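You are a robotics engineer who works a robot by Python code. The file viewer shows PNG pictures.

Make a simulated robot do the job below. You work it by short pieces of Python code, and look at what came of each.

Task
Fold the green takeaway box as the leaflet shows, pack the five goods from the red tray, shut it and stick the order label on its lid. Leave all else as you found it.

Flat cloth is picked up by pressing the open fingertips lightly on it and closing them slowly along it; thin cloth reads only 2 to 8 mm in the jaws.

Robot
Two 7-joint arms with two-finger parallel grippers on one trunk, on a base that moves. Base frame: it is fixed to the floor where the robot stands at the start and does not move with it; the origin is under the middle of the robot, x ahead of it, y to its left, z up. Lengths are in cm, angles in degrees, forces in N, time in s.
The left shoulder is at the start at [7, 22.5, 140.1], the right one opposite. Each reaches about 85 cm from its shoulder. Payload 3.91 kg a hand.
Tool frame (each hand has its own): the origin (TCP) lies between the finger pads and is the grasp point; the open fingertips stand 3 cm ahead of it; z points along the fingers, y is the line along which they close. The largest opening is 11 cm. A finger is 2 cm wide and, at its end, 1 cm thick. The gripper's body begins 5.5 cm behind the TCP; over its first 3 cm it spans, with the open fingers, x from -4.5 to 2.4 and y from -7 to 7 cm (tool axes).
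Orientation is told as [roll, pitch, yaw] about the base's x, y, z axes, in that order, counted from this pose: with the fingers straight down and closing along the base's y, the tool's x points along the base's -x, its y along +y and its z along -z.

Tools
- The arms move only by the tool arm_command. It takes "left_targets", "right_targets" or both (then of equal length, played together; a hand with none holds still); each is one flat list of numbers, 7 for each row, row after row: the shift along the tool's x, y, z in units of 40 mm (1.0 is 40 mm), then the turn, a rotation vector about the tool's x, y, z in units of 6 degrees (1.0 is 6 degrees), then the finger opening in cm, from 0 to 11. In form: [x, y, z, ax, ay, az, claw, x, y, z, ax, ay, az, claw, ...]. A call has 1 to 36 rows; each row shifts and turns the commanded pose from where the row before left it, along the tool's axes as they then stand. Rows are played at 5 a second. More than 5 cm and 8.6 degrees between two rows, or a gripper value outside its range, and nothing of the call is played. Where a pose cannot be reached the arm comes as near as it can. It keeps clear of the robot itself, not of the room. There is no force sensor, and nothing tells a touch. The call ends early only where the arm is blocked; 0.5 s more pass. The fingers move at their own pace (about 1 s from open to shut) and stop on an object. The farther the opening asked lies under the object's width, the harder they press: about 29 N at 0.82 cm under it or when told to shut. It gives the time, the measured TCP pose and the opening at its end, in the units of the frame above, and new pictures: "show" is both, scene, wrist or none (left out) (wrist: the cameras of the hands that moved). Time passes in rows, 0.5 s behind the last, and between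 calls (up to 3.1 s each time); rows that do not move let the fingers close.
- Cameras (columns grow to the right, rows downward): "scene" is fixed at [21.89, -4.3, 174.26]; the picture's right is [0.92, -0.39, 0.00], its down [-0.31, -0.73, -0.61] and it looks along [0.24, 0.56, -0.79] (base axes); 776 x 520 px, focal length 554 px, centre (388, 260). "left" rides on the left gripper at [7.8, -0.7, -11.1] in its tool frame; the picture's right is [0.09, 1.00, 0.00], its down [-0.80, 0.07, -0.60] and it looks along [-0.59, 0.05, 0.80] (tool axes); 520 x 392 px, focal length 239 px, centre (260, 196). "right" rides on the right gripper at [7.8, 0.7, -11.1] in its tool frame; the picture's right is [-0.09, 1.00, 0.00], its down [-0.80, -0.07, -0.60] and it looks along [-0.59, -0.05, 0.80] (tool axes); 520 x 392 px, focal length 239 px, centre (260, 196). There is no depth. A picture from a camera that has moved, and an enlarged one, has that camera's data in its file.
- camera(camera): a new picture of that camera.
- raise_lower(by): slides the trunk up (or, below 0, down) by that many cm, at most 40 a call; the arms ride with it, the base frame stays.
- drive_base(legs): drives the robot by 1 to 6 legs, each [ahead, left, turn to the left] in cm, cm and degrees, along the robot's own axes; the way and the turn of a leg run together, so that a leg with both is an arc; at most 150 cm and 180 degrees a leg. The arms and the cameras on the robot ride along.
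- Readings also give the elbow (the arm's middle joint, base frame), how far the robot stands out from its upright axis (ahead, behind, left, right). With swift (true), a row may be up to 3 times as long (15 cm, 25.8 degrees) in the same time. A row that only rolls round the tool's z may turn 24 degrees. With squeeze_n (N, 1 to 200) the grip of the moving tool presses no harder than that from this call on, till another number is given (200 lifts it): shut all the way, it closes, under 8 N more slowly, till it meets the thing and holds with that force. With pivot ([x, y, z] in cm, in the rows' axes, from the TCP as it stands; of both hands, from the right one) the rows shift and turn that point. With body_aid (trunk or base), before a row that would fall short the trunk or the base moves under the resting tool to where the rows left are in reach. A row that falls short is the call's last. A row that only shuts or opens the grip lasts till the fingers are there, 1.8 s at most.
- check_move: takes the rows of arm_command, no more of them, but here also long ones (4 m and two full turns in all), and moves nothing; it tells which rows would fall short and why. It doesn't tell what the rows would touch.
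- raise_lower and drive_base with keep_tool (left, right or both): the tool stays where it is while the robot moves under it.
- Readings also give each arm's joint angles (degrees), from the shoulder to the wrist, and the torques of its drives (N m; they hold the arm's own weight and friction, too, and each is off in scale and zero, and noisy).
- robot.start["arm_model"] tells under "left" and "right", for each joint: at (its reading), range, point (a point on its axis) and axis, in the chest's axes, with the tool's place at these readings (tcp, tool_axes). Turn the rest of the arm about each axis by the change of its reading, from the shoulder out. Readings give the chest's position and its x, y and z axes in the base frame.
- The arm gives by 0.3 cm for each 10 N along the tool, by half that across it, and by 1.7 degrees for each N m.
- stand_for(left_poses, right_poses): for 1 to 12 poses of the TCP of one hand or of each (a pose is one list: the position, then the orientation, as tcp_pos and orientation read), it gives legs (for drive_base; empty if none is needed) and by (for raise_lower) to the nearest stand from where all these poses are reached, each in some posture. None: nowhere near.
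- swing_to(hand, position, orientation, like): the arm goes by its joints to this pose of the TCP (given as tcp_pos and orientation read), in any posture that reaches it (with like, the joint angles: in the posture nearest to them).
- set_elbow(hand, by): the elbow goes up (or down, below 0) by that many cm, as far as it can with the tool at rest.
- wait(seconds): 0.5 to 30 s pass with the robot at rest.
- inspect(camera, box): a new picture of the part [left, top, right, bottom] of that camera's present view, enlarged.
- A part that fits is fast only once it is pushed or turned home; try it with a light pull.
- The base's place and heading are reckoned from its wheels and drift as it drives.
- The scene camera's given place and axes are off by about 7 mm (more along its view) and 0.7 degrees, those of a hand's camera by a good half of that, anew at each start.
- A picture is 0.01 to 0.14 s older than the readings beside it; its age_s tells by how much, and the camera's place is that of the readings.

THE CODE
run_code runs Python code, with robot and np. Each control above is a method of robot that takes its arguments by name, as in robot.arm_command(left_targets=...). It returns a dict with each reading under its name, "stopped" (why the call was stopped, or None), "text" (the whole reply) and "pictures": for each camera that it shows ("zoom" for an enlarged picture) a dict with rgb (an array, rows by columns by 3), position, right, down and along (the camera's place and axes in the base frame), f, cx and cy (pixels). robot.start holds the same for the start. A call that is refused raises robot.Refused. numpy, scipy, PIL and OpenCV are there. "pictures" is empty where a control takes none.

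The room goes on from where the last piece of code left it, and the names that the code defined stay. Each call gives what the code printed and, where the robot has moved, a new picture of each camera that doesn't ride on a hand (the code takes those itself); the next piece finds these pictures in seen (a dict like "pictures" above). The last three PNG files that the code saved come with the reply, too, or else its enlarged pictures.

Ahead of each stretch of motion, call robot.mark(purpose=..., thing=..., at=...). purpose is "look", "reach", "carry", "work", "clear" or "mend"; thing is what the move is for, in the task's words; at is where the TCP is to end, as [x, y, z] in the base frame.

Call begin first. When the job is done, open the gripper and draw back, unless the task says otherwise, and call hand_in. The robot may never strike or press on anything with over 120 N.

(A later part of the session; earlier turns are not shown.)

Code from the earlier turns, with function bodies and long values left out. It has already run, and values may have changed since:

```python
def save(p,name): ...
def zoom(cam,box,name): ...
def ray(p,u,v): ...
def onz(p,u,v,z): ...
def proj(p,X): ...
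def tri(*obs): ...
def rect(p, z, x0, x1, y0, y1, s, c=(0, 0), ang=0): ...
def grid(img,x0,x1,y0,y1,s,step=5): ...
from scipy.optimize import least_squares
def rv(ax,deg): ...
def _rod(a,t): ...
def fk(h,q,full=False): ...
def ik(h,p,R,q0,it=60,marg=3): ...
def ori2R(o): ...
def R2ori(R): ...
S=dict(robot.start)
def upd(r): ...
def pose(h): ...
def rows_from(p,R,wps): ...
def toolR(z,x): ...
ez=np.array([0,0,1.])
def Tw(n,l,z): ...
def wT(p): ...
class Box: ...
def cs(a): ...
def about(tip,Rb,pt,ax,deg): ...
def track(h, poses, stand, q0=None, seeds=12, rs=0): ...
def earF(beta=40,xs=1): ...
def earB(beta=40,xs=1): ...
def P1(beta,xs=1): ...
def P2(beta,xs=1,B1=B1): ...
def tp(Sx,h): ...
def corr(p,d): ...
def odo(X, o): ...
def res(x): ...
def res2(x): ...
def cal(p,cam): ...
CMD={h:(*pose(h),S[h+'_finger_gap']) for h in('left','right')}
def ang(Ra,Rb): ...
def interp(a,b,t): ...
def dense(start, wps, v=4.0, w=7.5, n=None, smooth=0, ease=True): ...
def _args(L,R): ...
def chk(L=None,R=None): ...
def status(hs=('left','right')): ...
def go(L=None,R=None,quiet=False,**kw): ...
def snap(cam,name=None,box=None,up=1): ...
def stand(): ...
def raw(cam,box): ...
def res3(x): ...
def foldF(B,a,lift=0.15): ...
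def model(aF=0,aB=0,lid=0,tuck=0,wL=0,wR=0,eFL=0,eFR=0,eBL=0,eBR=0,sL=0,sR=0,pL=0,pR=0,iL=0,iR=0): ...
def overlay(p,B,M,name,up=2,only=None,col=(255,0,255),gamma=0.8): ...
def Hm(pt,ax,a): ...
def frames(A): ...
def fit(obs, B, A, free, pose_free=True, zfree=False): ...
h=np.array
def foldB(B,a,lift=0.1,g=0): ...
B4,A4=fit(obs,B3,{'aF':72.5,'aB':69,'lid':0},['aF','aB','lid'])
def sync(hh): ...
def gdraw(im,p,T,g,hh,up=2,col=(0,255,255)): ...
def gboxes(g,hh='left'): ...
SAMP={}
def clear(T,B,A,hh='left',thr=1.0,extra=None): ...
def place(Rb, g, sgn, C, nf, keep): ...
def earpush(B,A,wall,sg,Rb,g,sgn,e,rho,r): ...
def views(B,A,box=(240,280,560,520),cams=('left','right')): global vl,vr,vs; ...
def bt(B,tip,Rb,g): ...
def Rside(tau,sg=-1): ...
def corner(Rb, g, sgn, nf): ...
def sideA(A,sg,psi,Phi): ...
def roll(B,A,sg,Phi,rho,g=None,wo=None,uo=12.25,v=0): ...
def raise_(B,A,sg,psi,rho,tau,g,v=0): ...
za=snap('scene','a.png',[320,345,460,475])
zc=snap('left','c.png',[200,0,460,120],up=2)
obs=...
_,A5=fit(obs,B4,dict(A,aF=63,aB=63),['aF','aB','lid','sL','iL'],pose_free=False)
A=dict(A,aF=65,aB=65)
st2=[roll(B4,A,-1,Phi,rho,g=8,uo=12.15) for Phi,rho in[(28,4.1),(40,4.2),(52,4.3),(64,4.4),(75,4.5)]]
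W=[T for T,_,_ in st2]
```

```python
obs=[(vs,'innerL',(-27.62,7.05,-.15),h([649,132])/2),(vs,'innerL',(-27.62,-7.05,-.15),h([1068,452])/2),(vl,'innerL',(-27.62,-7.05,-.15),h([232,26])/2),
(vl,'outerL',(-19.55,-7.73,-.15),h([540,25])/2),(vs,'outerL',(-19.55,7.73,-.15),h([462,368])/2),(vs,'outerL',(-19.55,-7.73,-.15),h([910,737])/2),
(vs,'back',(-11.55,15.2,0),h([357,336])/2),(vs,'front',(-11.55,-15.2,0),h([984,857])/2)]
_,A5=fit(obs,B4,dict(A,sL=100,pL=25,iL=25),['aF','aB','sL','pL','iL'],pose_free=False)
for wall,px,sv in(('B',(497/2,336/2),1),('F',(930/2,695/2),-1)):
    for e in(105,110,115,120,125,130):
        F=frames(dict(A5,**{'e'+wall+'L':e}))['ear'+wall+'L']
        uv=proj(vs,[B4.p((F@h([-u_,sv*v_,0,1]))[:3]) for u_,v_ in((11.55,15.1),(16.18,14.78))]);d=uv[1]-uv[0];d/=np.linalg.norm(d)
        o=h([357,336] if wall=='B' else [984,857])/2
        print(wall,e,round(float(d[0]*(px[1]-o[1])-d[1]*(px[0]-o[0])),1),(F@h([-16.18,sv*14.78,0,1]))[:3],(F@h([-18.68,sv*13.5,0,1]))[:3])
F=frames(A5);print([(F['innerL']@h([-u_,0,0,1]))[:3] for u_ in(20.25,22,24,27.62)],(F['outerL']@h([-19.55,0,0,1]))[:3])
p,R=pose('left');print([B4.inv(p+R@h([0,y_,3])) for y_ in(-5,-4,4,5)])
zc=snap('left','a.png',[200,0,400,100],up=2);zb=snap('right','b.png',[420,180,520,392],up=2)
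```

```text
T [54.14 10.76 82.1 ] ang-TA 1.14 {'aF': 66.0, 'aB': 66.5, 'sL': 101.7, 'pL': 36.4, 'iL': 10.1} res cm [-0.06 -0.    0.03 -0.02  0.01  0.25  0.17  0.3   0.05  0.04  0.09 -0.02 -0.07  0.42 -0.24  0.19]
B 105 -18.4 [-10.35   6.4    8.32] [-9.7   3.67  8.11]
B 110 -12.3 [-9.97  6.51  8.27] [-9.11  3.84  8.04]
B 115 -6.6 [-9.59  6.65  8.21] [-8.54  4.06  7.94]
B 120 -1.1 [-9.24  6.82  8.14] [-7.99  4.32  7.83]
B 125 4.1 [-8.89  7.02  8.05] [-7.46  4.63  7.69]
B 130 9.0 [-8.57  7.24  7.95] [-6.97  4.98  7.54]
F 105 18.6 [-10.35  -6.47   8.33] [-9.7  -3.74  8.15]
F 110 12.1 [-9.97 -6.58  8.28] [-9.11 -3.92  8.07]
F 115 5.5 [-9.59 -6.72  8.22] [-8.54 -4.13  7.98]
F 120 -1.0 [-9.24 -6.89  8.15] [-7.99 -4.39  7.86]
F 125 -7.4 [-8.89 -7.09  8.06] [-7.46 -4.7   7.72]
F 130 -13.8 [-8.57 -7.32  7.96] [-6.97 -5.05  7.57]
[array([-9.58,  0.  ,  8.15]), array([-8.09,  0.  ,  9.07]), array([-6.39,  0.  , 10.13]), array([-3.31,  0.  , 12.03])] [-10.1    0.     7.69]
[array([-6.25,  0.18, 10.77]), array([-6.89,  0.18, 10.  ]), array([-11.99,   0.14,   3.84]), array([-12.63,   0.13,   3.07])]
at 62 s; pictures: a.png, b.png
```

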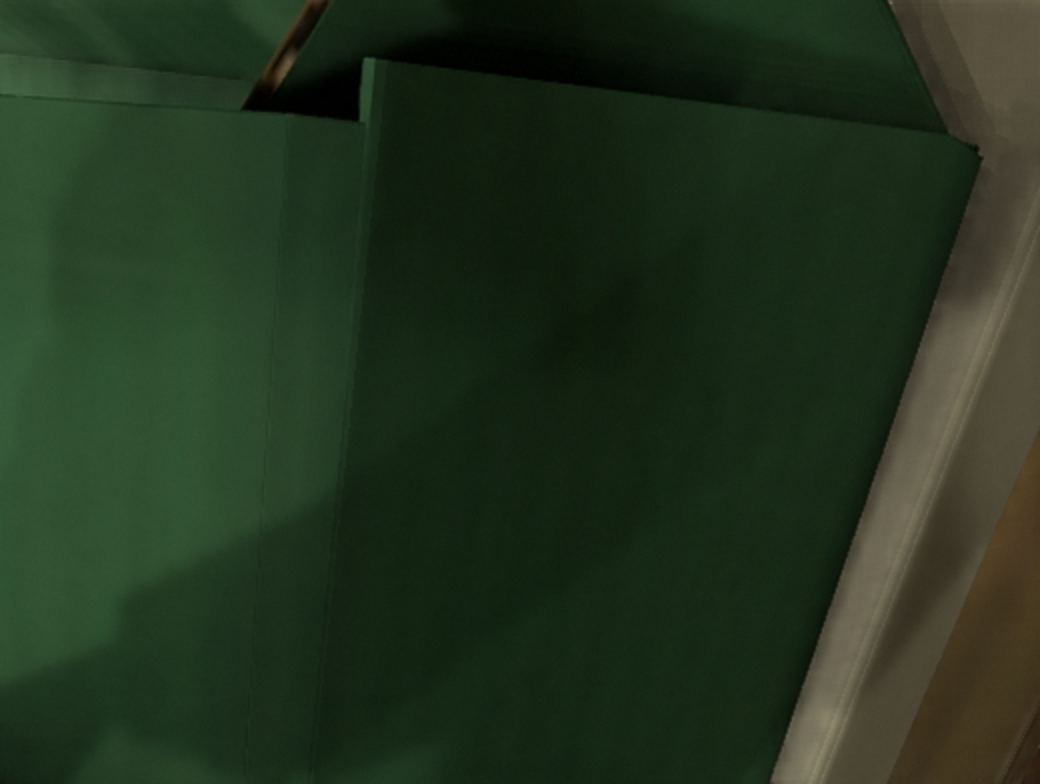

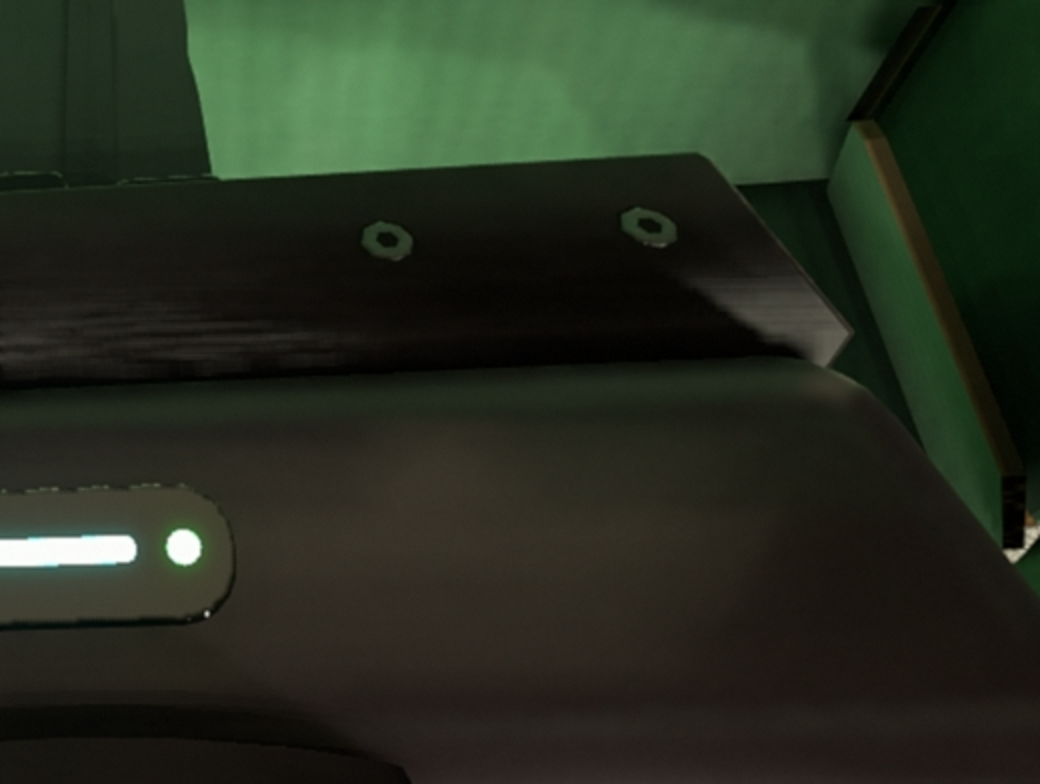

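```python
def two(B,sg,Ci,Phi,wo,uo=12.25,v=0):
    c,s=cs(Phi);ni=h([sg*c,0,s]);no=h([sg,0,0.]);si=-1 if sg<0 else 1;Ci=h([sg*Ci[0],v,Ci[1]])
    def rs(x):
        Rb=Rside(x[2],sg);t=h([x[0],v,x[1]]);a=t+corner(Rb,x[3],si,ni)-Ci;b=t+corner(Rb,x[3],-si,no)
        return [a[0],a[2],b[0]-sg*uo,b[2]-wo]
    x=least_squares(rs,[sg*9,6,max(0,80-Phi*0.55),7]).x;print(x)
    return bt(B,(x[0],v,x[1]),Rside(x[2],sg),x[3])
W=[two(B4,-1,C,Phi,wo) for C,Phi,wo in[((7.0,9.55),66,3.85),((7.3,9.1),74,3.9),((7.65,8.75),81,3.95),((7.9,8.5),86,4.0)]]
robot.mark(purpose='work',thing='green takeaway box, left inner wall',at=list(map(float,W[-1][0])))
go(W)
views(B4,dict(A,sL=89,pL=65,iL=22,eBL=95,eFL=95),box=(300,320,500,490))
```

```text
[-9.65  6.69 47.47  7.69]
[-9.79  6.5  46.48  7.15]
[-9.96  6.35 46.25  6.63]
[-10.08   6.25  45.98   6.25]
t 63.1
left T [42.32 10.52 90.98] err(tool) [ 0.01 -0.69 -0.06] 1.2 gap 6.42 q [-22.  -1. -34. 100.  21. -31.  78.] tau [-1.86, -2.5, -0.82, 1.64, 0.26, -0.96, 0.02]
at 63 s; pictures: scene, a.png, b.png, c.png
```

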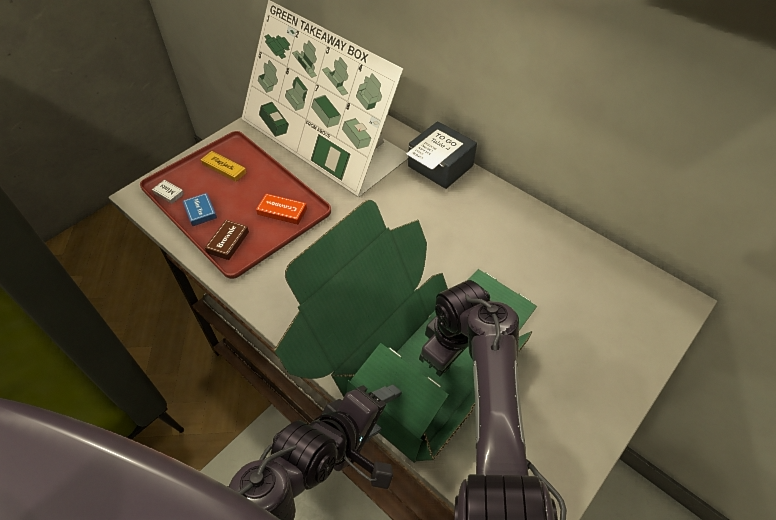

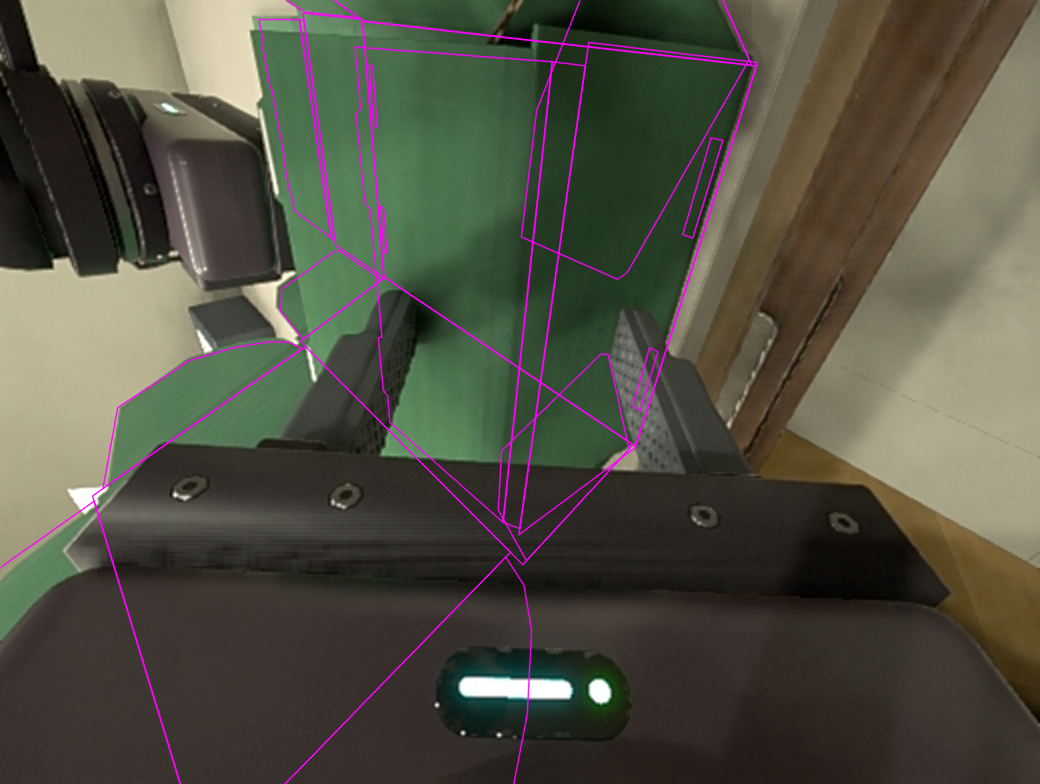

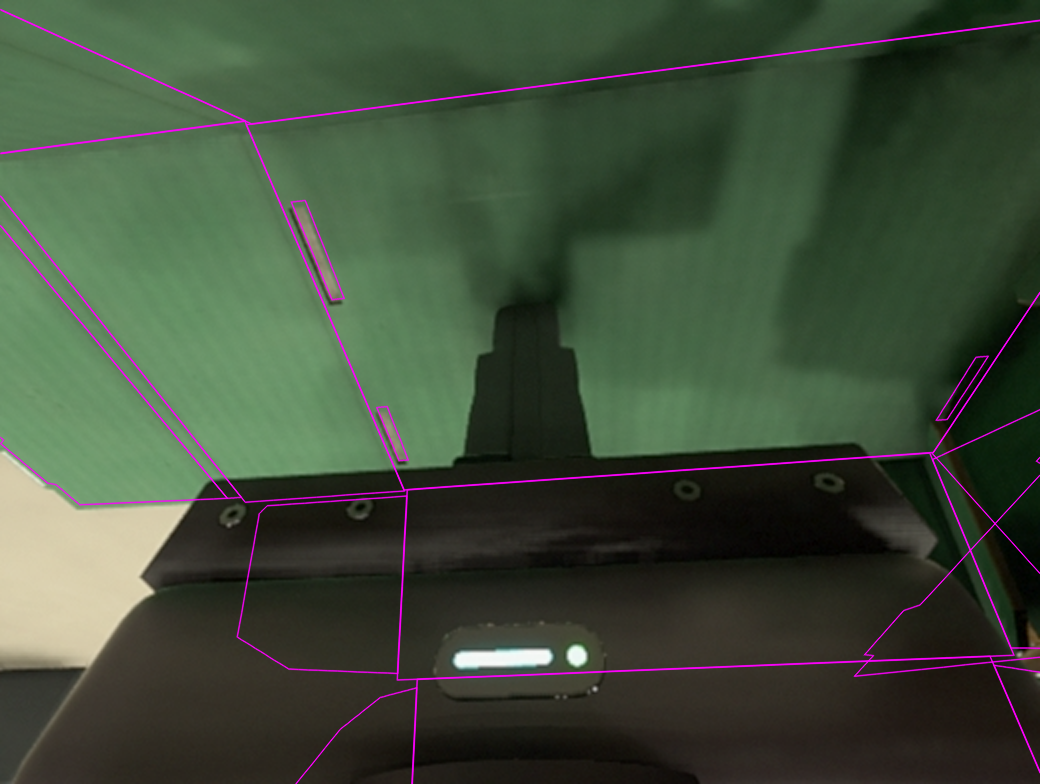

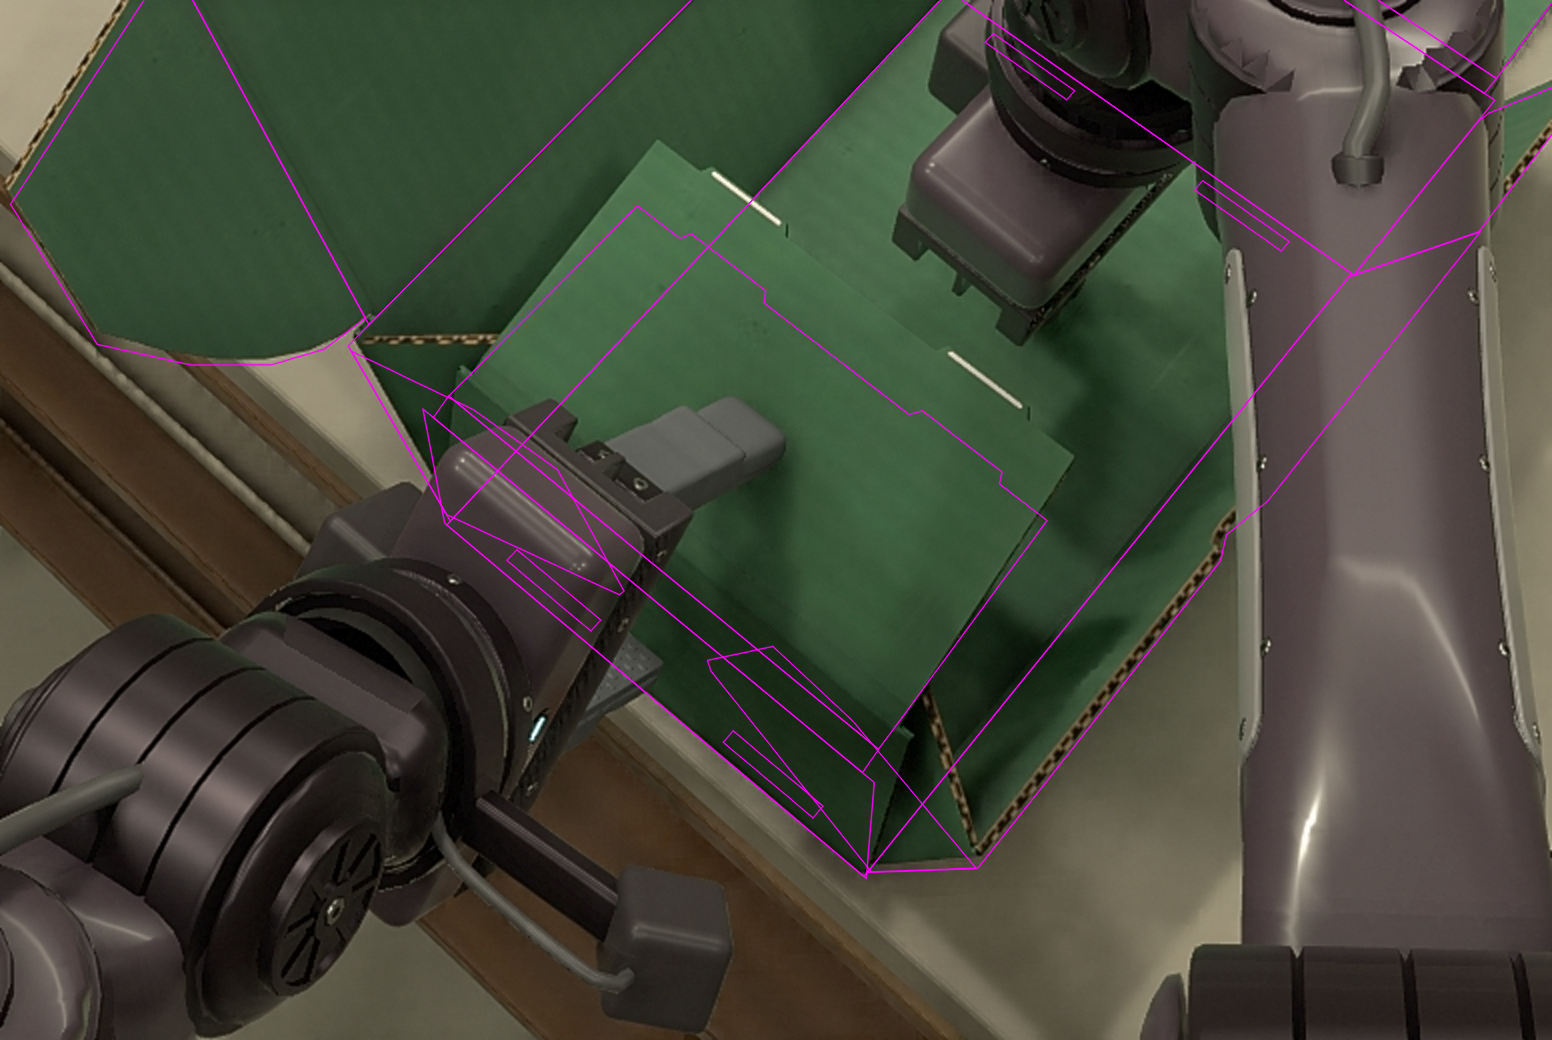

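```python
W=[two(B4,-1,C,Phi,wo) for C,Phi,wo in[((6.9,9.4),68,4.0),((5.9,9.7),70,4.1),((5.45,9.2),76,4.2),((5.3,8.4),86,4.3),((5.35,7.6),95,4.3),((5.5,6.8),104,4.2)]]
W=[(p,R,g) for p,R,g in W];print([round(w[2],1) for w in W])
robot.mark(purpose='work',thing='green takeaway box, left inner wall',at=list(map(float,W[-1][0])))
go(W)
views(B4,dict(A,aF=78,aB=78,sL=90,pL=70,iL=30,eBL=100,eFL=100),box=(300,320,500,490))
```

```text
[-9.6   6.69 45.4   7.55]
[-9.11  6.89 41.55  8.4 ]
[-8.88  6.69 36.47  8.38]
[-8.79  6.35 30.65  8.03]
[-8.81  5.95 25.65  7.63]
[-8.88  5.5  21.14  7.22]
[np.float64(7.5), np.float64(8.4), np.float64(8.4), np.float64(8.0), np.float64(7.6), np.float64(7.2)]
t 64.6
left T [44.32 10.54 91.99] err(tool) [ 0.02 -0.78 -1.39] 2.7 gap 7.3 q [ -7.  -7. -37.  94.  38. -64.  68.] tau [-3.02, -2.59, 0.0, -3.32, -0.21, -1.44, -0.06]
at 65 s; pictures: scene, a.png, b.png, c.png
```

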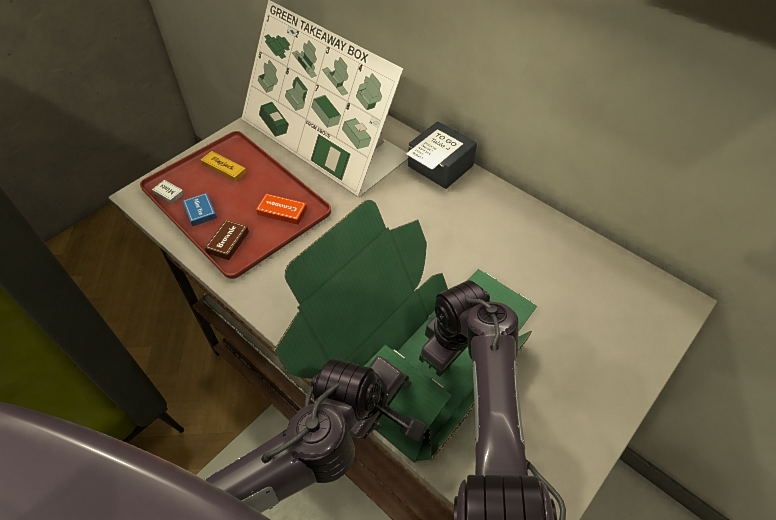

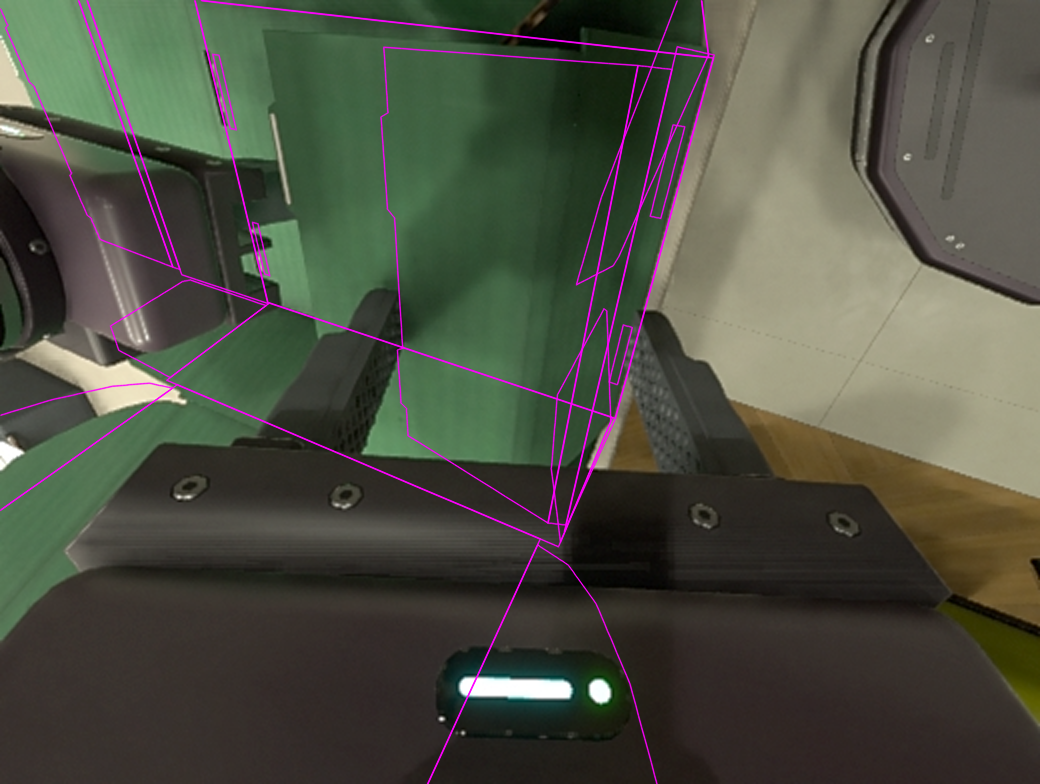

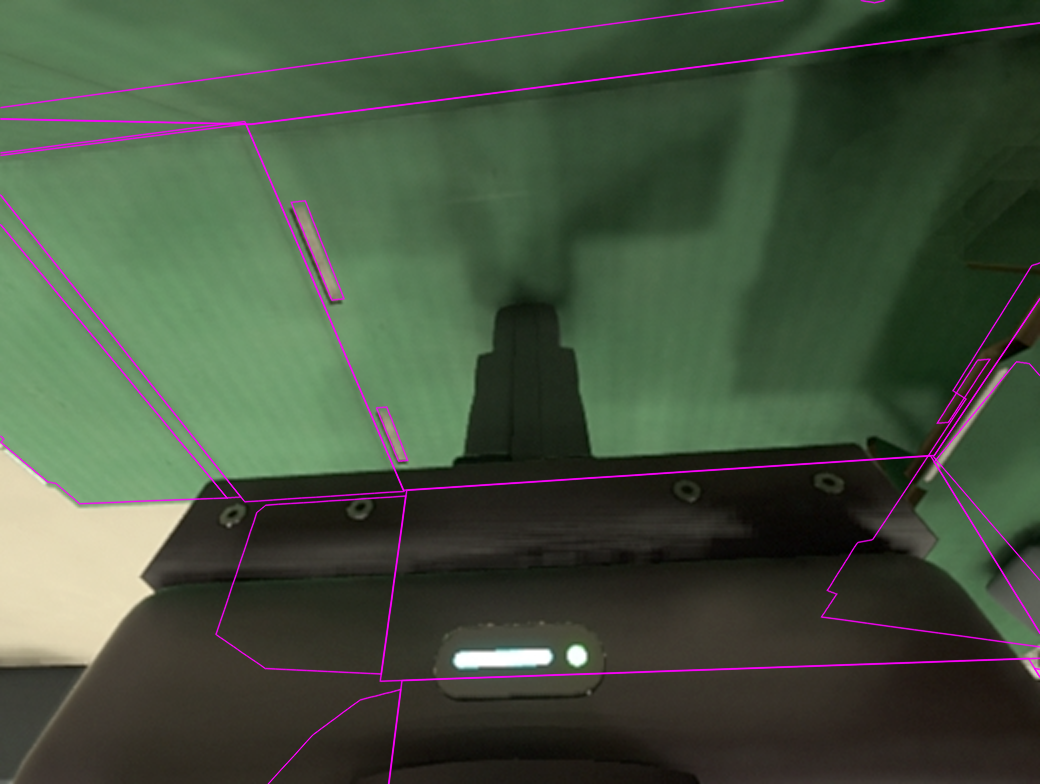

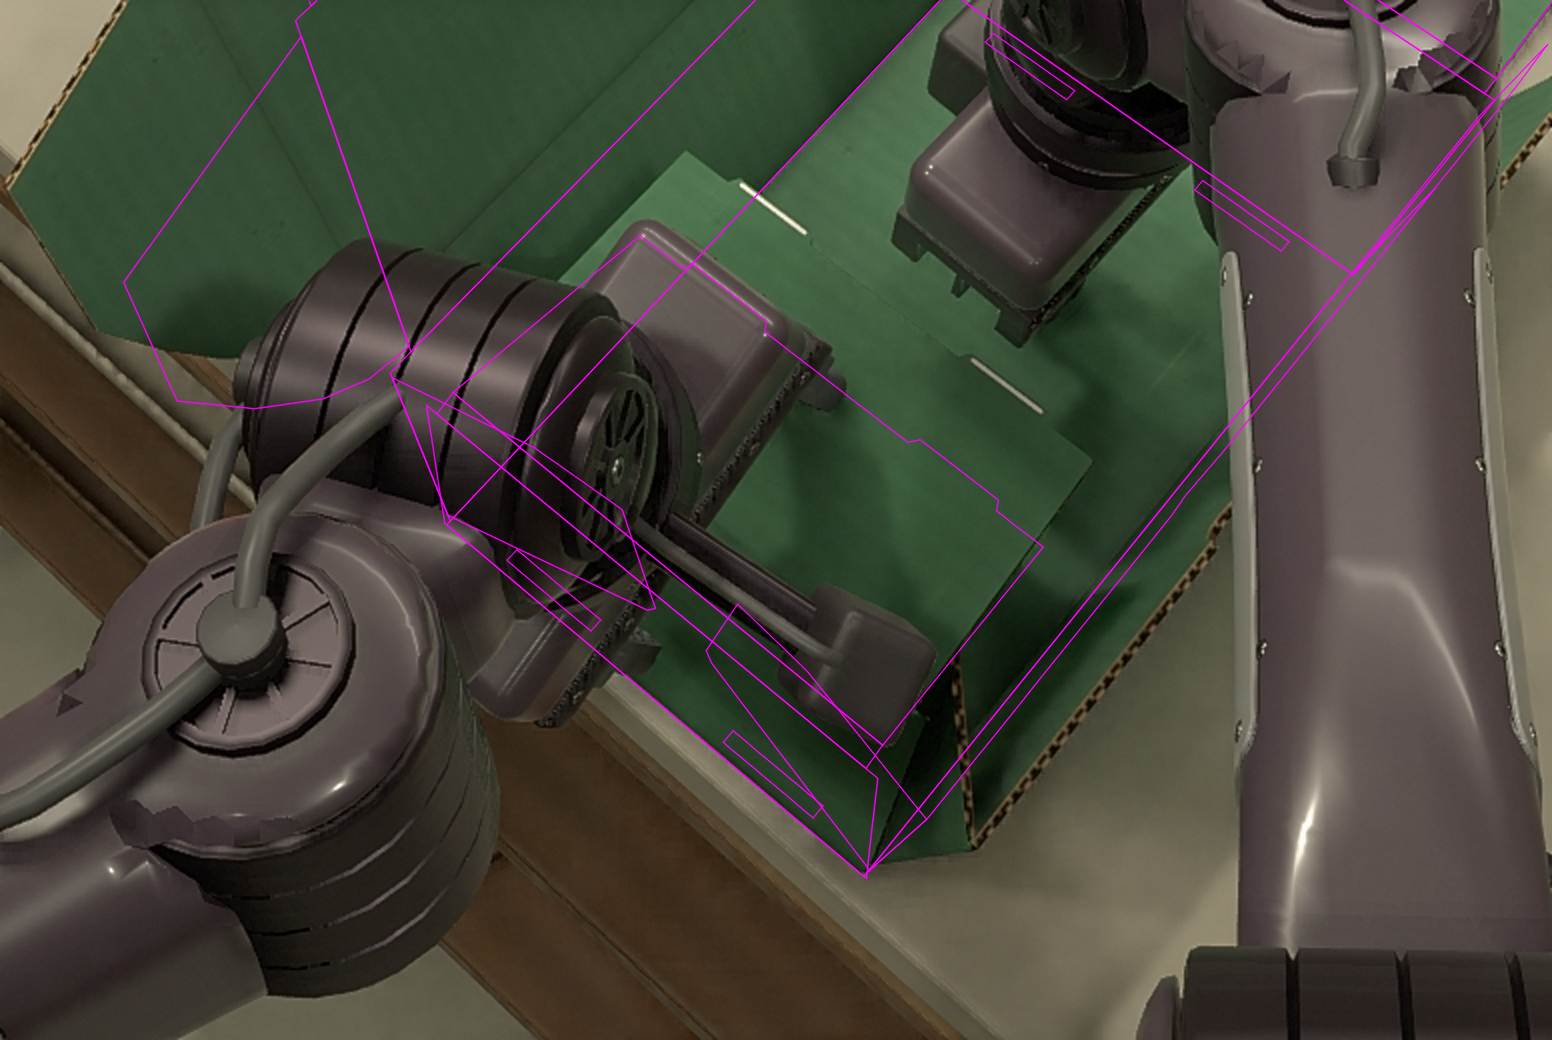

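```python
def support(Rb,g,sgn,nf):
    K=np.array([Rb@h([x_,y_,z_]) for x_ in(-.95,.95) for y_,z_ in((sgn*g/2,0),(sgn*(g/2+0.75),0),(sgn*(g/2+1.0),-0.3))]);d=K@nf
    wgt=np.exp(-(d-d.min())/0.2);k=(K*wgt[:,None]).sum(0)/wgt.sum();return k-nf*((k@nf)-d.min())
def stateL(psi,Phi_rel,aB,**k):
    return dict(dict(aF=90,aB=aB,lid=0,eFL=90,eBL=90,sL=psi,pL=Phi_rel*0.62,iL=Phi_rel*0.38),**k)
def dual(psi,Phi,rho,vB,Ap,pitch,aB,g=None):
    A2=stateL(psi,Phi,aB);F=frames(A2)['innerL'];C=(F@h([-(20.25+rho),vB,-0.15,1]))[:3];nf=-F[:3,2];Ap=h(Ap,float)
    c,s=cs(pitch)
    def mk(x):
        y=x[3:6]/np.linalg.norm(x[3:6]);z=h([c,0,-s]);
        # keep the wanted pitch, take the yaw from the squareness to y
        f=lambda a:h([c*np.cos(a),c*np.sin(a),-s]);aa=least_squares(lambda a:[f(a[0])@y],[0.]).x[0];z=f(aa);z-=y*(z@y);z/=np.linalg.norm(z)
        return np.stack([np.cross(y,z),y,z],1)
    P_B=C.copy()
    for _ in range(6):
        y=Ap-P_B;g_=np.linalg.norm(y);Rb=mk(np.r_[0,0,0,y]);t=(Ap+P_B)/2
        P_B=P_B+(C-(t+support(Rb,g_,-1,nf)))
    return bt(B4,t,Rb,g_),A2
for args in [(57,40,4.3,2.5,(-16.5,10.6,4.3),10,68),(72,40,4.3,2.5,(-13.5,10.6,4.6),12,68),(90,40,4.3,2.0,(-10.5,10.3,5.0),15,68),(90,48,4.4,1.5,(-10.3,8.3,5.0),18,89),(90,62,4.6,1.0,(-10.2,8.3,5.0),24,89),(90,76,4.8,0.5,(-10.1,8.3,5),32,89),(90,90,4.9,0,(-10.0,8.3,4.8),38,89),(90,104,5.0,0,(-10.0,8.3,4.4),42,89)]:
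    T,A2=dual(*args);Rb=B4.R.T@T[1];print(args[:2],'g',round(T[2],1),'z',Rb[:,2],'x',Rb[:,0],clear(T,B4,A2,thr=0.7))
```

```text
(57, 40) g 10.5 z [ 0.98 -0.07 -0.17] x [-0.17 -0.64 -0.75] {'innerL/tip-': 0.0}
(72, 40) g 10.9 z [ 0.97 -0.09 -0.21] x [-0.21 -0.7  -0.68] {'innerL/tip-': 0.0}
(90, 40) g 10.7 z [ 0.97 -0.02 -0.26] x [-0.2  -0.71 -0.68] {'back/tip+': -0.0, 'earBL/tip+': -0.0, 'innerL/tip-': 0.0}
(90, 48) g 9.5 z [ 0.95 -0.01 -0.31] x [-0.21 -0.77 -0.6 ] {'back/tip+': -0.3, 'wingL/rail': 0.6, 'wingL/motor': -1.1, 'earBL/tip+': -0.3, 'outerL/tip+': -0.2, 'innerL/tip-': 0.1}
(90, 62) g 9.5 z [ 0.91  0.04 -0.41] x [-0.25 -0.73 -0.64] {'back/tip+': -0.2, 'wingL/rail': 0.3, 'wingL/motor': -1.2, 'earBL/tip+': -0.2, 'outerL/tip+': -0.3, 'outerL/fin+': 0.6, 'innerL/tip-': 0.1}
(90, 76) g 9.6 z [ 0.85  0.06 -0.53] x [-0.36 -0.67 -0.65] {'back/tip+': -0.2, 'back/fin+': 0.5, 'wingL/rail': -0.3, 'wingL/house': 0.3, 'wingL/motor': -0.8, 'earBL/tip+': -0.2, 'earBL/fin+': 0.5, 'outerL/tip+': -0.3, 'outerL/fin+': 0.4, 'innerL/tip-': 0.0}
(90, 90) g 9.6 z [ 0.78  0.09 -0.62] x [-0.45 -0.61 -0.66] {'back/tip+': -0.2, 'back/fin+': 0.3, 'wingL/rail': -0.7, 'wingL/house': -0.3, 'wingL/motor': -0.3, 'wingL/flange': 0.6, 'wingL/fin+': 0.6, 'earBL/tip+': -0.2, 'earBL/fin+': 0.3, 'outerL/tip+': -0.3, 'outerL/fin+': 0.2, 'innerL/tip-': 0.1}
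(90, 104) g 9.4 z [ 0.73  0.12 -0.67] x [-0.5  -0.56 -0.65] {'back/tip+': -0.2, 'back/fin+': 0.2, 'wingL/rail': -0.8, 'wingL/house': -0.4, 'wingL/motor': 0.0, 'wingL/flange': 0.1, 'wingL/fin+': 0.3, 'earBL/tip+': -0.3, 'earBL/fin+': 0.2, 'outerL/tip+': -0.3, 'outerL/fin+': 0.1, 'innerL/tip-': 0.1}
at 65 s; pictures: none, as the robot has not moved
```

```python
import itertools
def minclear(T,A2,keys=('wingL','lid')):
    F=frames(A2);bx=gboxes(T[2]);best=9
    for k in keys:
        X=((F[k][:3,:3]@SAMP[k][::2].T).T+F[k][:3,3])@B4.R.T+B4.c;Y=(X-T[0])@T[1]
        for nm,(lo,hi) in bx.items():
            q=np.abs(Y-(lo+hi)/2)-(hi-lo)/2;best=min(best,(np.linalg.norm(np.maximum(q,0),axis=1)+np.minimum(q.max(1),0)).min()-0.14)
    return best
aB=84
for Phi,rho in[(48,4.4),(70,4.7),(90,4.9),(104,5.0)]:
    out=[]
    for vB,wA,pitch in itertools.product((2,1,0,-1,-2),(3.5,4.5,5.5,6.3),(10,18,26,34,42)):
        vA=7.65+wA*np.tan(np.radians(90-aB))+0.35
        T,A2=dual(90,Phi,rho,vB,(-10.4,vA,wA),pitch,aB)
        if T[2]>10.9:continue
        m=minclear(T,A2)
        out.append((m,vB,wA,pitch,T,A2))
    out.sort(key=lambda o:-o[0]);n=0
    for m,vB,wA,pitch,T,A2 in out:
        cl=clear(T,B4,A2,thr=0.35)
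        if any(k.split('/')[1]!='tip+' and k!='innerL/tip-' for k in cl):continue
        print(Phi,round(m,1),vB,wA,pitch,'g',round(T[2],1),(B4.R.T@T[1])[:,2],cl);n+=1
        if n>=5:break
```

```text
48 1.4 1 4.5 10 g 10.3 [ 0.98  0.12 -0.17] {'back/tip+': -0.5, 'earBL/tip+': -0.5, 'outerL/tip+': -0.2, 'innerL/tip-': 0.0}
48 1.3 0 5.5 10 g 10.5 [ 0.98  0.12 -0.17] {'back/tip+': -0.4, 'earBL/tip+': -0.4, 'outerL/tip+': -0.1, 'innerL/tip-': 0.0}
48 1.3 1 5.5 10 g 9.7 [ 0.97  0.14 -0.17] {'back/tip+': -0.5, 'earBL/tip+': -0.4, 'outerL/tip+': -0.1, 'innerL/tip-': 0.0}
48 1.2 2 4.5 10 g 9.6 [ 0.98  0.14 -0.17] {'back/tip+': -0.5, 'earBL/tip+': -0.5, 'outerL/tip+': -0.2, 'innerL/tip-': 0.1}
48 1.2 2 3.5 10 g 10.3 [ 0.98  0.11 -0.17] {'back/tip+': -0.5, 'earBL/tip+': -0.5, 'outerL/tip+': -0.3, 'innerL/tip-': 0.1}
70 2.8 2 3.5 10 g 9.7 [ 0.93  0.33 -0.17] {'back/tip+': -0.6, 'earBL/tip+': -0.6, 'outerL/tip+': -0.5, 'innerL/tip-': 0.0}
70 2.7 1 3.5 10 g 10.4 [ 0.94  0.29 -0.17] {'back/tip+': -0.6, 'earBL/tip+': -0.6, 'outerL/tip+': -0.4, 'innerL/tip-': 0.0}
70 2.3 2 4.5 10 g 9.1 [ 0.92  0.35 -0.17] {'back/tip+': -0.6, 'earBL/tip+': -0.6, 'outerL/tip+': -0.4, 'innerL/tip-': 0.0}
70 2.2 1 4.5 10 g 9.8 [ 0.93  0.31 -0.17] {'back/tip+': -0.6, 'earBL/tip+': -0.6, 'outerL/tip+': -0.3, 'innerL/tip-': 0.0}
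70 2.2 0 4.5 10 g 10.6 [ 0.94  0.28 -0.17] {'back/tip+': -0.5, 'earBL/tip+': -0.5, 'outerL/tip+': -0.3, 'innerL/tip-': -0.0}
90 3.1 2 3.5 10 g 8.9 [ 0.88  0.44 -0.17] {'back/tip+': -0.6, 'earBL/tip+': -0.6, 'outerL/tip+': -0.5, 'innerL/tip-': 0.1}
90 2.3 0 3.5 18 g 10.4 [ 0.91  0.27 -0.31] {'back/tip+': -0.5, 'earBL/tip+': -0.5, 'outerL/tip+': -0.4, 'innerL/tip-': 0.1}
90 2.1 2 4.5 10 g 8.5 [ 0.87  0.46 -0.17] {'back/tip+': -0.6, 'earBL/tip+': -0.6, 'outerL/tip+': -0.4, 'innerL/tip-': 0.1}
90 2.1 1 3.5 18 g 9.7 [ 0.9   0.3  -0.31] {'back/tip+': -0.5, 'earBL/tip+': -0.5, 'outerL/tip+': -0.4, 'innerL/tip-': 0.1}
90 2.0 2 3.5 18 g 8.9 [ 0.89  0.34 -0.31] {'back/tip+': -0.6, 'earBL/tip+': -0.6, 'outerL/tip+': -0.5, 'innerL/tip-': 0.1}
104 2.4 -1 3.5 26 g 10.7 [ 0.87  0.22 -0.44] {'back/tip+': -0.4, 'earBL/tip+': -0.4, 'outerL/tip+': -0.2, 'innerL/tip-': 0.1}
104 2.1 0 3.5 26 g 9.9 [ 0.86  0.25 -0.44] {'back/tip+': -0.4, 'earBL/tip+': -0.5, 'outerL/tip+': -0.3, 'innerL/tip-': 0.1}
104 1.7 1 3.5 26 g 9.1 [ 0.86  0.28 -0.44] {'back/tip+': -0.5, 'earBL/tip+': -0.5, 'outerL/tip+': -0.3, 'innerL/tip-': 0.1}
104 1.6 2 4.5 26 g 8.0 [ 0.82  0.36 -0.44] {'back/tip+': -0.5, 'earBL/tip+': -0.5, 'outerL/tip+': -0.3, 'innerL/tip-': 0.1}
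104 1.5 1 4.5 26 g 8.8 [ 0.84  0.32 -0.44] {'back/tip+': -0.5, 'earBL/tip+': -0.5, 'outerL/tip+': -0.2, 'innerL/tip-': 0.1}
at 65 s; pictures: none, as the robot has not moved
```

```python
k0,A0=dual(57,40,4.3,1.5,(-17.2,10.0,4.3),10,68)
k0=(k0[0]+B4.d(-2.5,0,0),k0[1],10.5)
L1=dense(CMD['left'],[bt(B4,(-9.6,0,8.0),Rside(38),8),bt(B4,(-13.5,0,9),Rside(58),8),bt(B4,(-18.5,2,8.5),interp((0,Rside(68),0),(0,B4.R.T@k0[1],0),0.35)[1],9),k0],smooth=1,v=3,w=8)
Arest=dict(stateL(57,40,68),aF=69,eFL=75,eBL=75)
for T in L1[4:]: print(B4.inv(T[0]+3*T[1][:,2]),clear(T,B4,Arest))
RbP=toolR(-ez,[1,0,0])
def pinF(B,a,g,r=1.9,u=2.5,dz=0):
    t,Rb=about([u,-7.65,r],RbP,[0,-7.65,0],[-1,0,0],a-90);return bt(B,t+ez*dz,Rb,g)
curR=CMD['right']
RbMid=interp((0,B4.R.T@curR[1],0),(0,B4.R.T@pinF(B4,69,4)[1],0),0.45)[1]
R1=dense(curR,[bt(B4,(4.9,-1.5,5),interp((0,B4.R.T@curR[1],0),(0,RbMid,0),0.3)[1],0),bt(B4,(4,-5,11),RbMid,2),pinF(B4,69,4,r=11),pinF(B4,69,3.5)],smooth=1,v=3.5,w=8)
for T in R1: print('R',B4.inv(T[0]+3*T[1][:,2]),clear(T,B4,Arest,'right'))
R1=[curR]*4+R1
chk(L1,R1+[pinF(B4,88,0,dz=-.4)])
```

```text
[-13.01   0.12   8.76] {'outerL/tip+': 0.0, 'spineL/tip+': 0.4, 'innerL/tip+': 0.9, 'innerL/fin-': 0.3}
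[-14.78   0.54   8.86] {'innerL/tip-': 0.3, 'innerL/fin-': -0.9}
[-16.47   1.22   8.69] {'innerL/tip-': -0.6, 'innerL/fin-': 1.0}
[-17.66   1.98   8.52] {'innerL/tip-': 0.4}
[-18.43   2.8    8.35] {}
[-18.71   3.67   8.18] {}
[-18.82   4.55   8.01] {}
[-18.94   5.42   7.83] {}
[-19.01   5.89   7.74] {}
R [ 4.93 -1.26  1.47] {}
R [ 4.86 -1.65  4.35] {}
R [ 4.69 -2.36  6.44] {}
R [ 4.46 -3.27  8.03] {}
R [ 4.22 -4.2   9.53] {}
R [ 4.01 -5.16 10.04] {}
R [ 3.79 -6.12 10.54] {}
R [ 3.57 -7.09 10.76] {}
R [ 3.35 -8.08 10.65] {}
R [ 3.12 -9.07 10.54] {}
R [  2.88 -10.    10.25] {}
R [  2.63 -10.51   8.86] {}
R [  2.5  -10.2    6.63] {}
R [ 2.5  -8.99  3.5 ] {}
R [ 2.5  -8.33  1.77] {'table/tip+': 0.9}
check 20 rows: right hand would fall short: row 15 (row 15: the arm would meet the robot's body; short by 0.9 cm and 7.0 degrees; another posture of the arm reaches the last pose; with body_aid the robot looks for a place from which the rows are in reach)
at 65 s; pictures: scene
```

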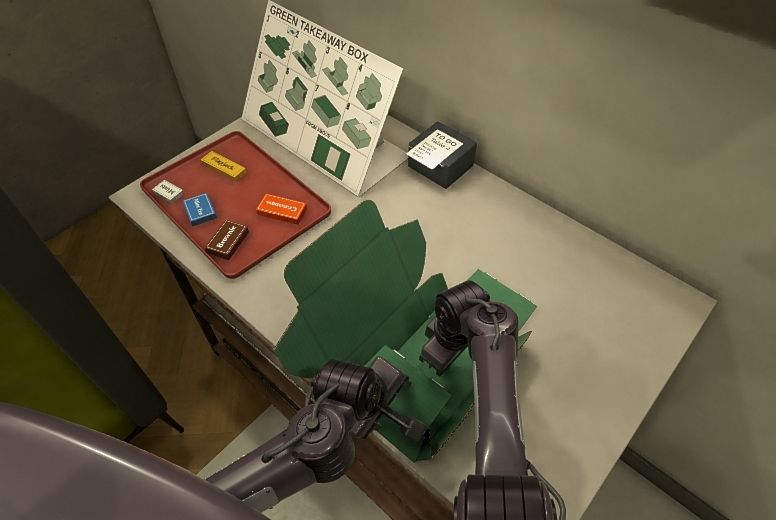

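```python
b=track('right',[(p,R) for p,R,g in R1],stand(),q0=S['right_joint angles']);print(b[3].round()[4:])
def pinF(B,a,g,r=1.9,u=2.5,dz=0,lean=0):
    t,Rb=about([u,-7.65,r],rv([0,1,0],-lean)@RbP,[0,-7.65,0],[-1,0,0],a-90);return bt(B,t+ez*dz,Rb,g)
for lean in(0,10):
  for mids in (0.6,):
    Rend=B4.R.T@pinF(B4,69,4,lean=lean)[1];Rc_=B4.R.T@curR[1]
    Rv=rv([0,1,0],-lean)@RbP
    R1=dense(curR,[bt(B4,(4.9,-1.3,3),interp((0,Rc_,0),(0,Rv,0),0.45)[1],0),bt(B4,(4,-4,10.5),interp((0,Rc_,0),(0,Rv,0),0.85)[1],2.5),pinF(B4,76,4,r=10.5,u=2.5+0,lean=lean),pinF(B4,69,3.5,r=6,lean=lean),pinF(B4,69,3.5,lean=lean)],smooth=1,v=3.5,w=8)
    print(lean,[clear(T,B4,Arest,'right',thr=.6) for T in R1])
    chk(L1,[curR]*4+R1+[pinF(B4,88,0,dz=-.4,lean=lean)])
    if lean==0:R1a=R1
```

```text
[[  34.    2.  -23.   46.  -47.  -66.   -9.]
 [  32.    3.  -21.   53.  -56.  -69.   -9.]
 [  30.    4.  -18.   59.  -63.  -71.  -11.]
 [  28.    5.  -14.   64.  -69.  -72.  -15.]
 [  27.    5.  -10.   68.  -76.  -73.  -19.]
 [  25.    6.   -9.   71.  -80.  -71.  -23.]
 [  21.   -0.    3.   74.  -79.  -80.  -41.]
 [  18.   -6.   12.   78.  -75.  -86.  -61.]
 [  16.   -9.   18.   81.  -73.  -87.  -76.]
 [  15.  -13.   23.   82.  -70.  -90.  -91.]
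 [  15.  -15.   28.   83.  -68.  -91. -105.]
 [  15.  -14.   29.   81.  -68.  -89. -114.]
 [  14.   -8.   23.   77.  -68.  -81. -113.]
 [  13.   -1.   11.   71.  -62.  -70. -111.]
 [  14.    3.    5.   67.  -58.  -64. -109.]]
0 [{'base/tip+': -0.2, 'base/tip-': -0.2, 'table/tip+': 0.1, 'table/tip-': 0.1}, {'base/tip+': 0.4, 'base/tip-': 0.4}, {}, {}, {}, {}, {}, {}, {}, {}, {}, {}, {}, {}, {}, {}]
check 21 rows: every row is in reach
10 [{'base/tip+': -0.2, 'base/tip-': -0.2, 'table/tip+': 0.1, 'table/tip-': 0.1}, {'base/tip+': 0.4, 'base/tip-': 0.4}, {}, {}, {}, {}, {}, {}, {}, {}, {}, {}, {}, {}, {}, {}]
check 21 rows: every row is in reach
at 65 s; pictures: scene
```

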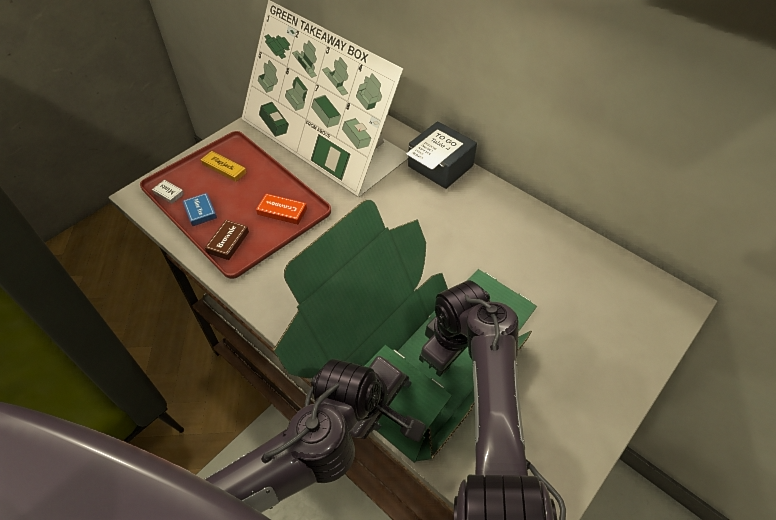

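```python
lift=(curR[0]+ez*1.6,curR[1],0)
Rv=RbP
R1=[lift]+dense(lift,[bt(B4,(4.9,-1.3,3.5),interp((0,Rc_,0),(0,Rv,0),0.45)[1],0),bt(B4,(4,-4,10.5),interp((0,Rc_,0),(0,Rv,0),0.85)[1],2.5),pinF(B4,76,4,r=10.5),pinF(B4,69,3.5,r=6),pinF(B4,69,3.5,r=2.1)],smooth=1,v=3.5,w=8)
R1=[curR]*5+R1
robot.mark(purpose='mend',thing='green takeaway box, front wall',at=list(map(float,R1[-1][0])))
if chk(L1,R1): go(L1,R1)
views(B4,Arest,box=(240,250,560,500))
```

```text
check 22 rows: every row is in reach
t 70.0
left T [32.22 16.14 90.39] err(tool) [-0.03 -0.06  0.15] 0.3 gap 10.52 q [-30.  21. -41.  93.  29.  22.  51.] tau [-1.79, 0.63, -0.13, 5.48, 0.33, 0.69, -0.03]
right T [57.09  1.62 86.88] err(tool) [ 0.27 -0.27  0.08] 0.2 gap 3.49 q [  15.    3.    5.   66.  -59.  -65. -109.] tau [17.81, 0.33, 0.11, 12.2, -0.08, 0.5, 0.12]
at 70 s; pictures: scene, a.png, b.png, c.png
```

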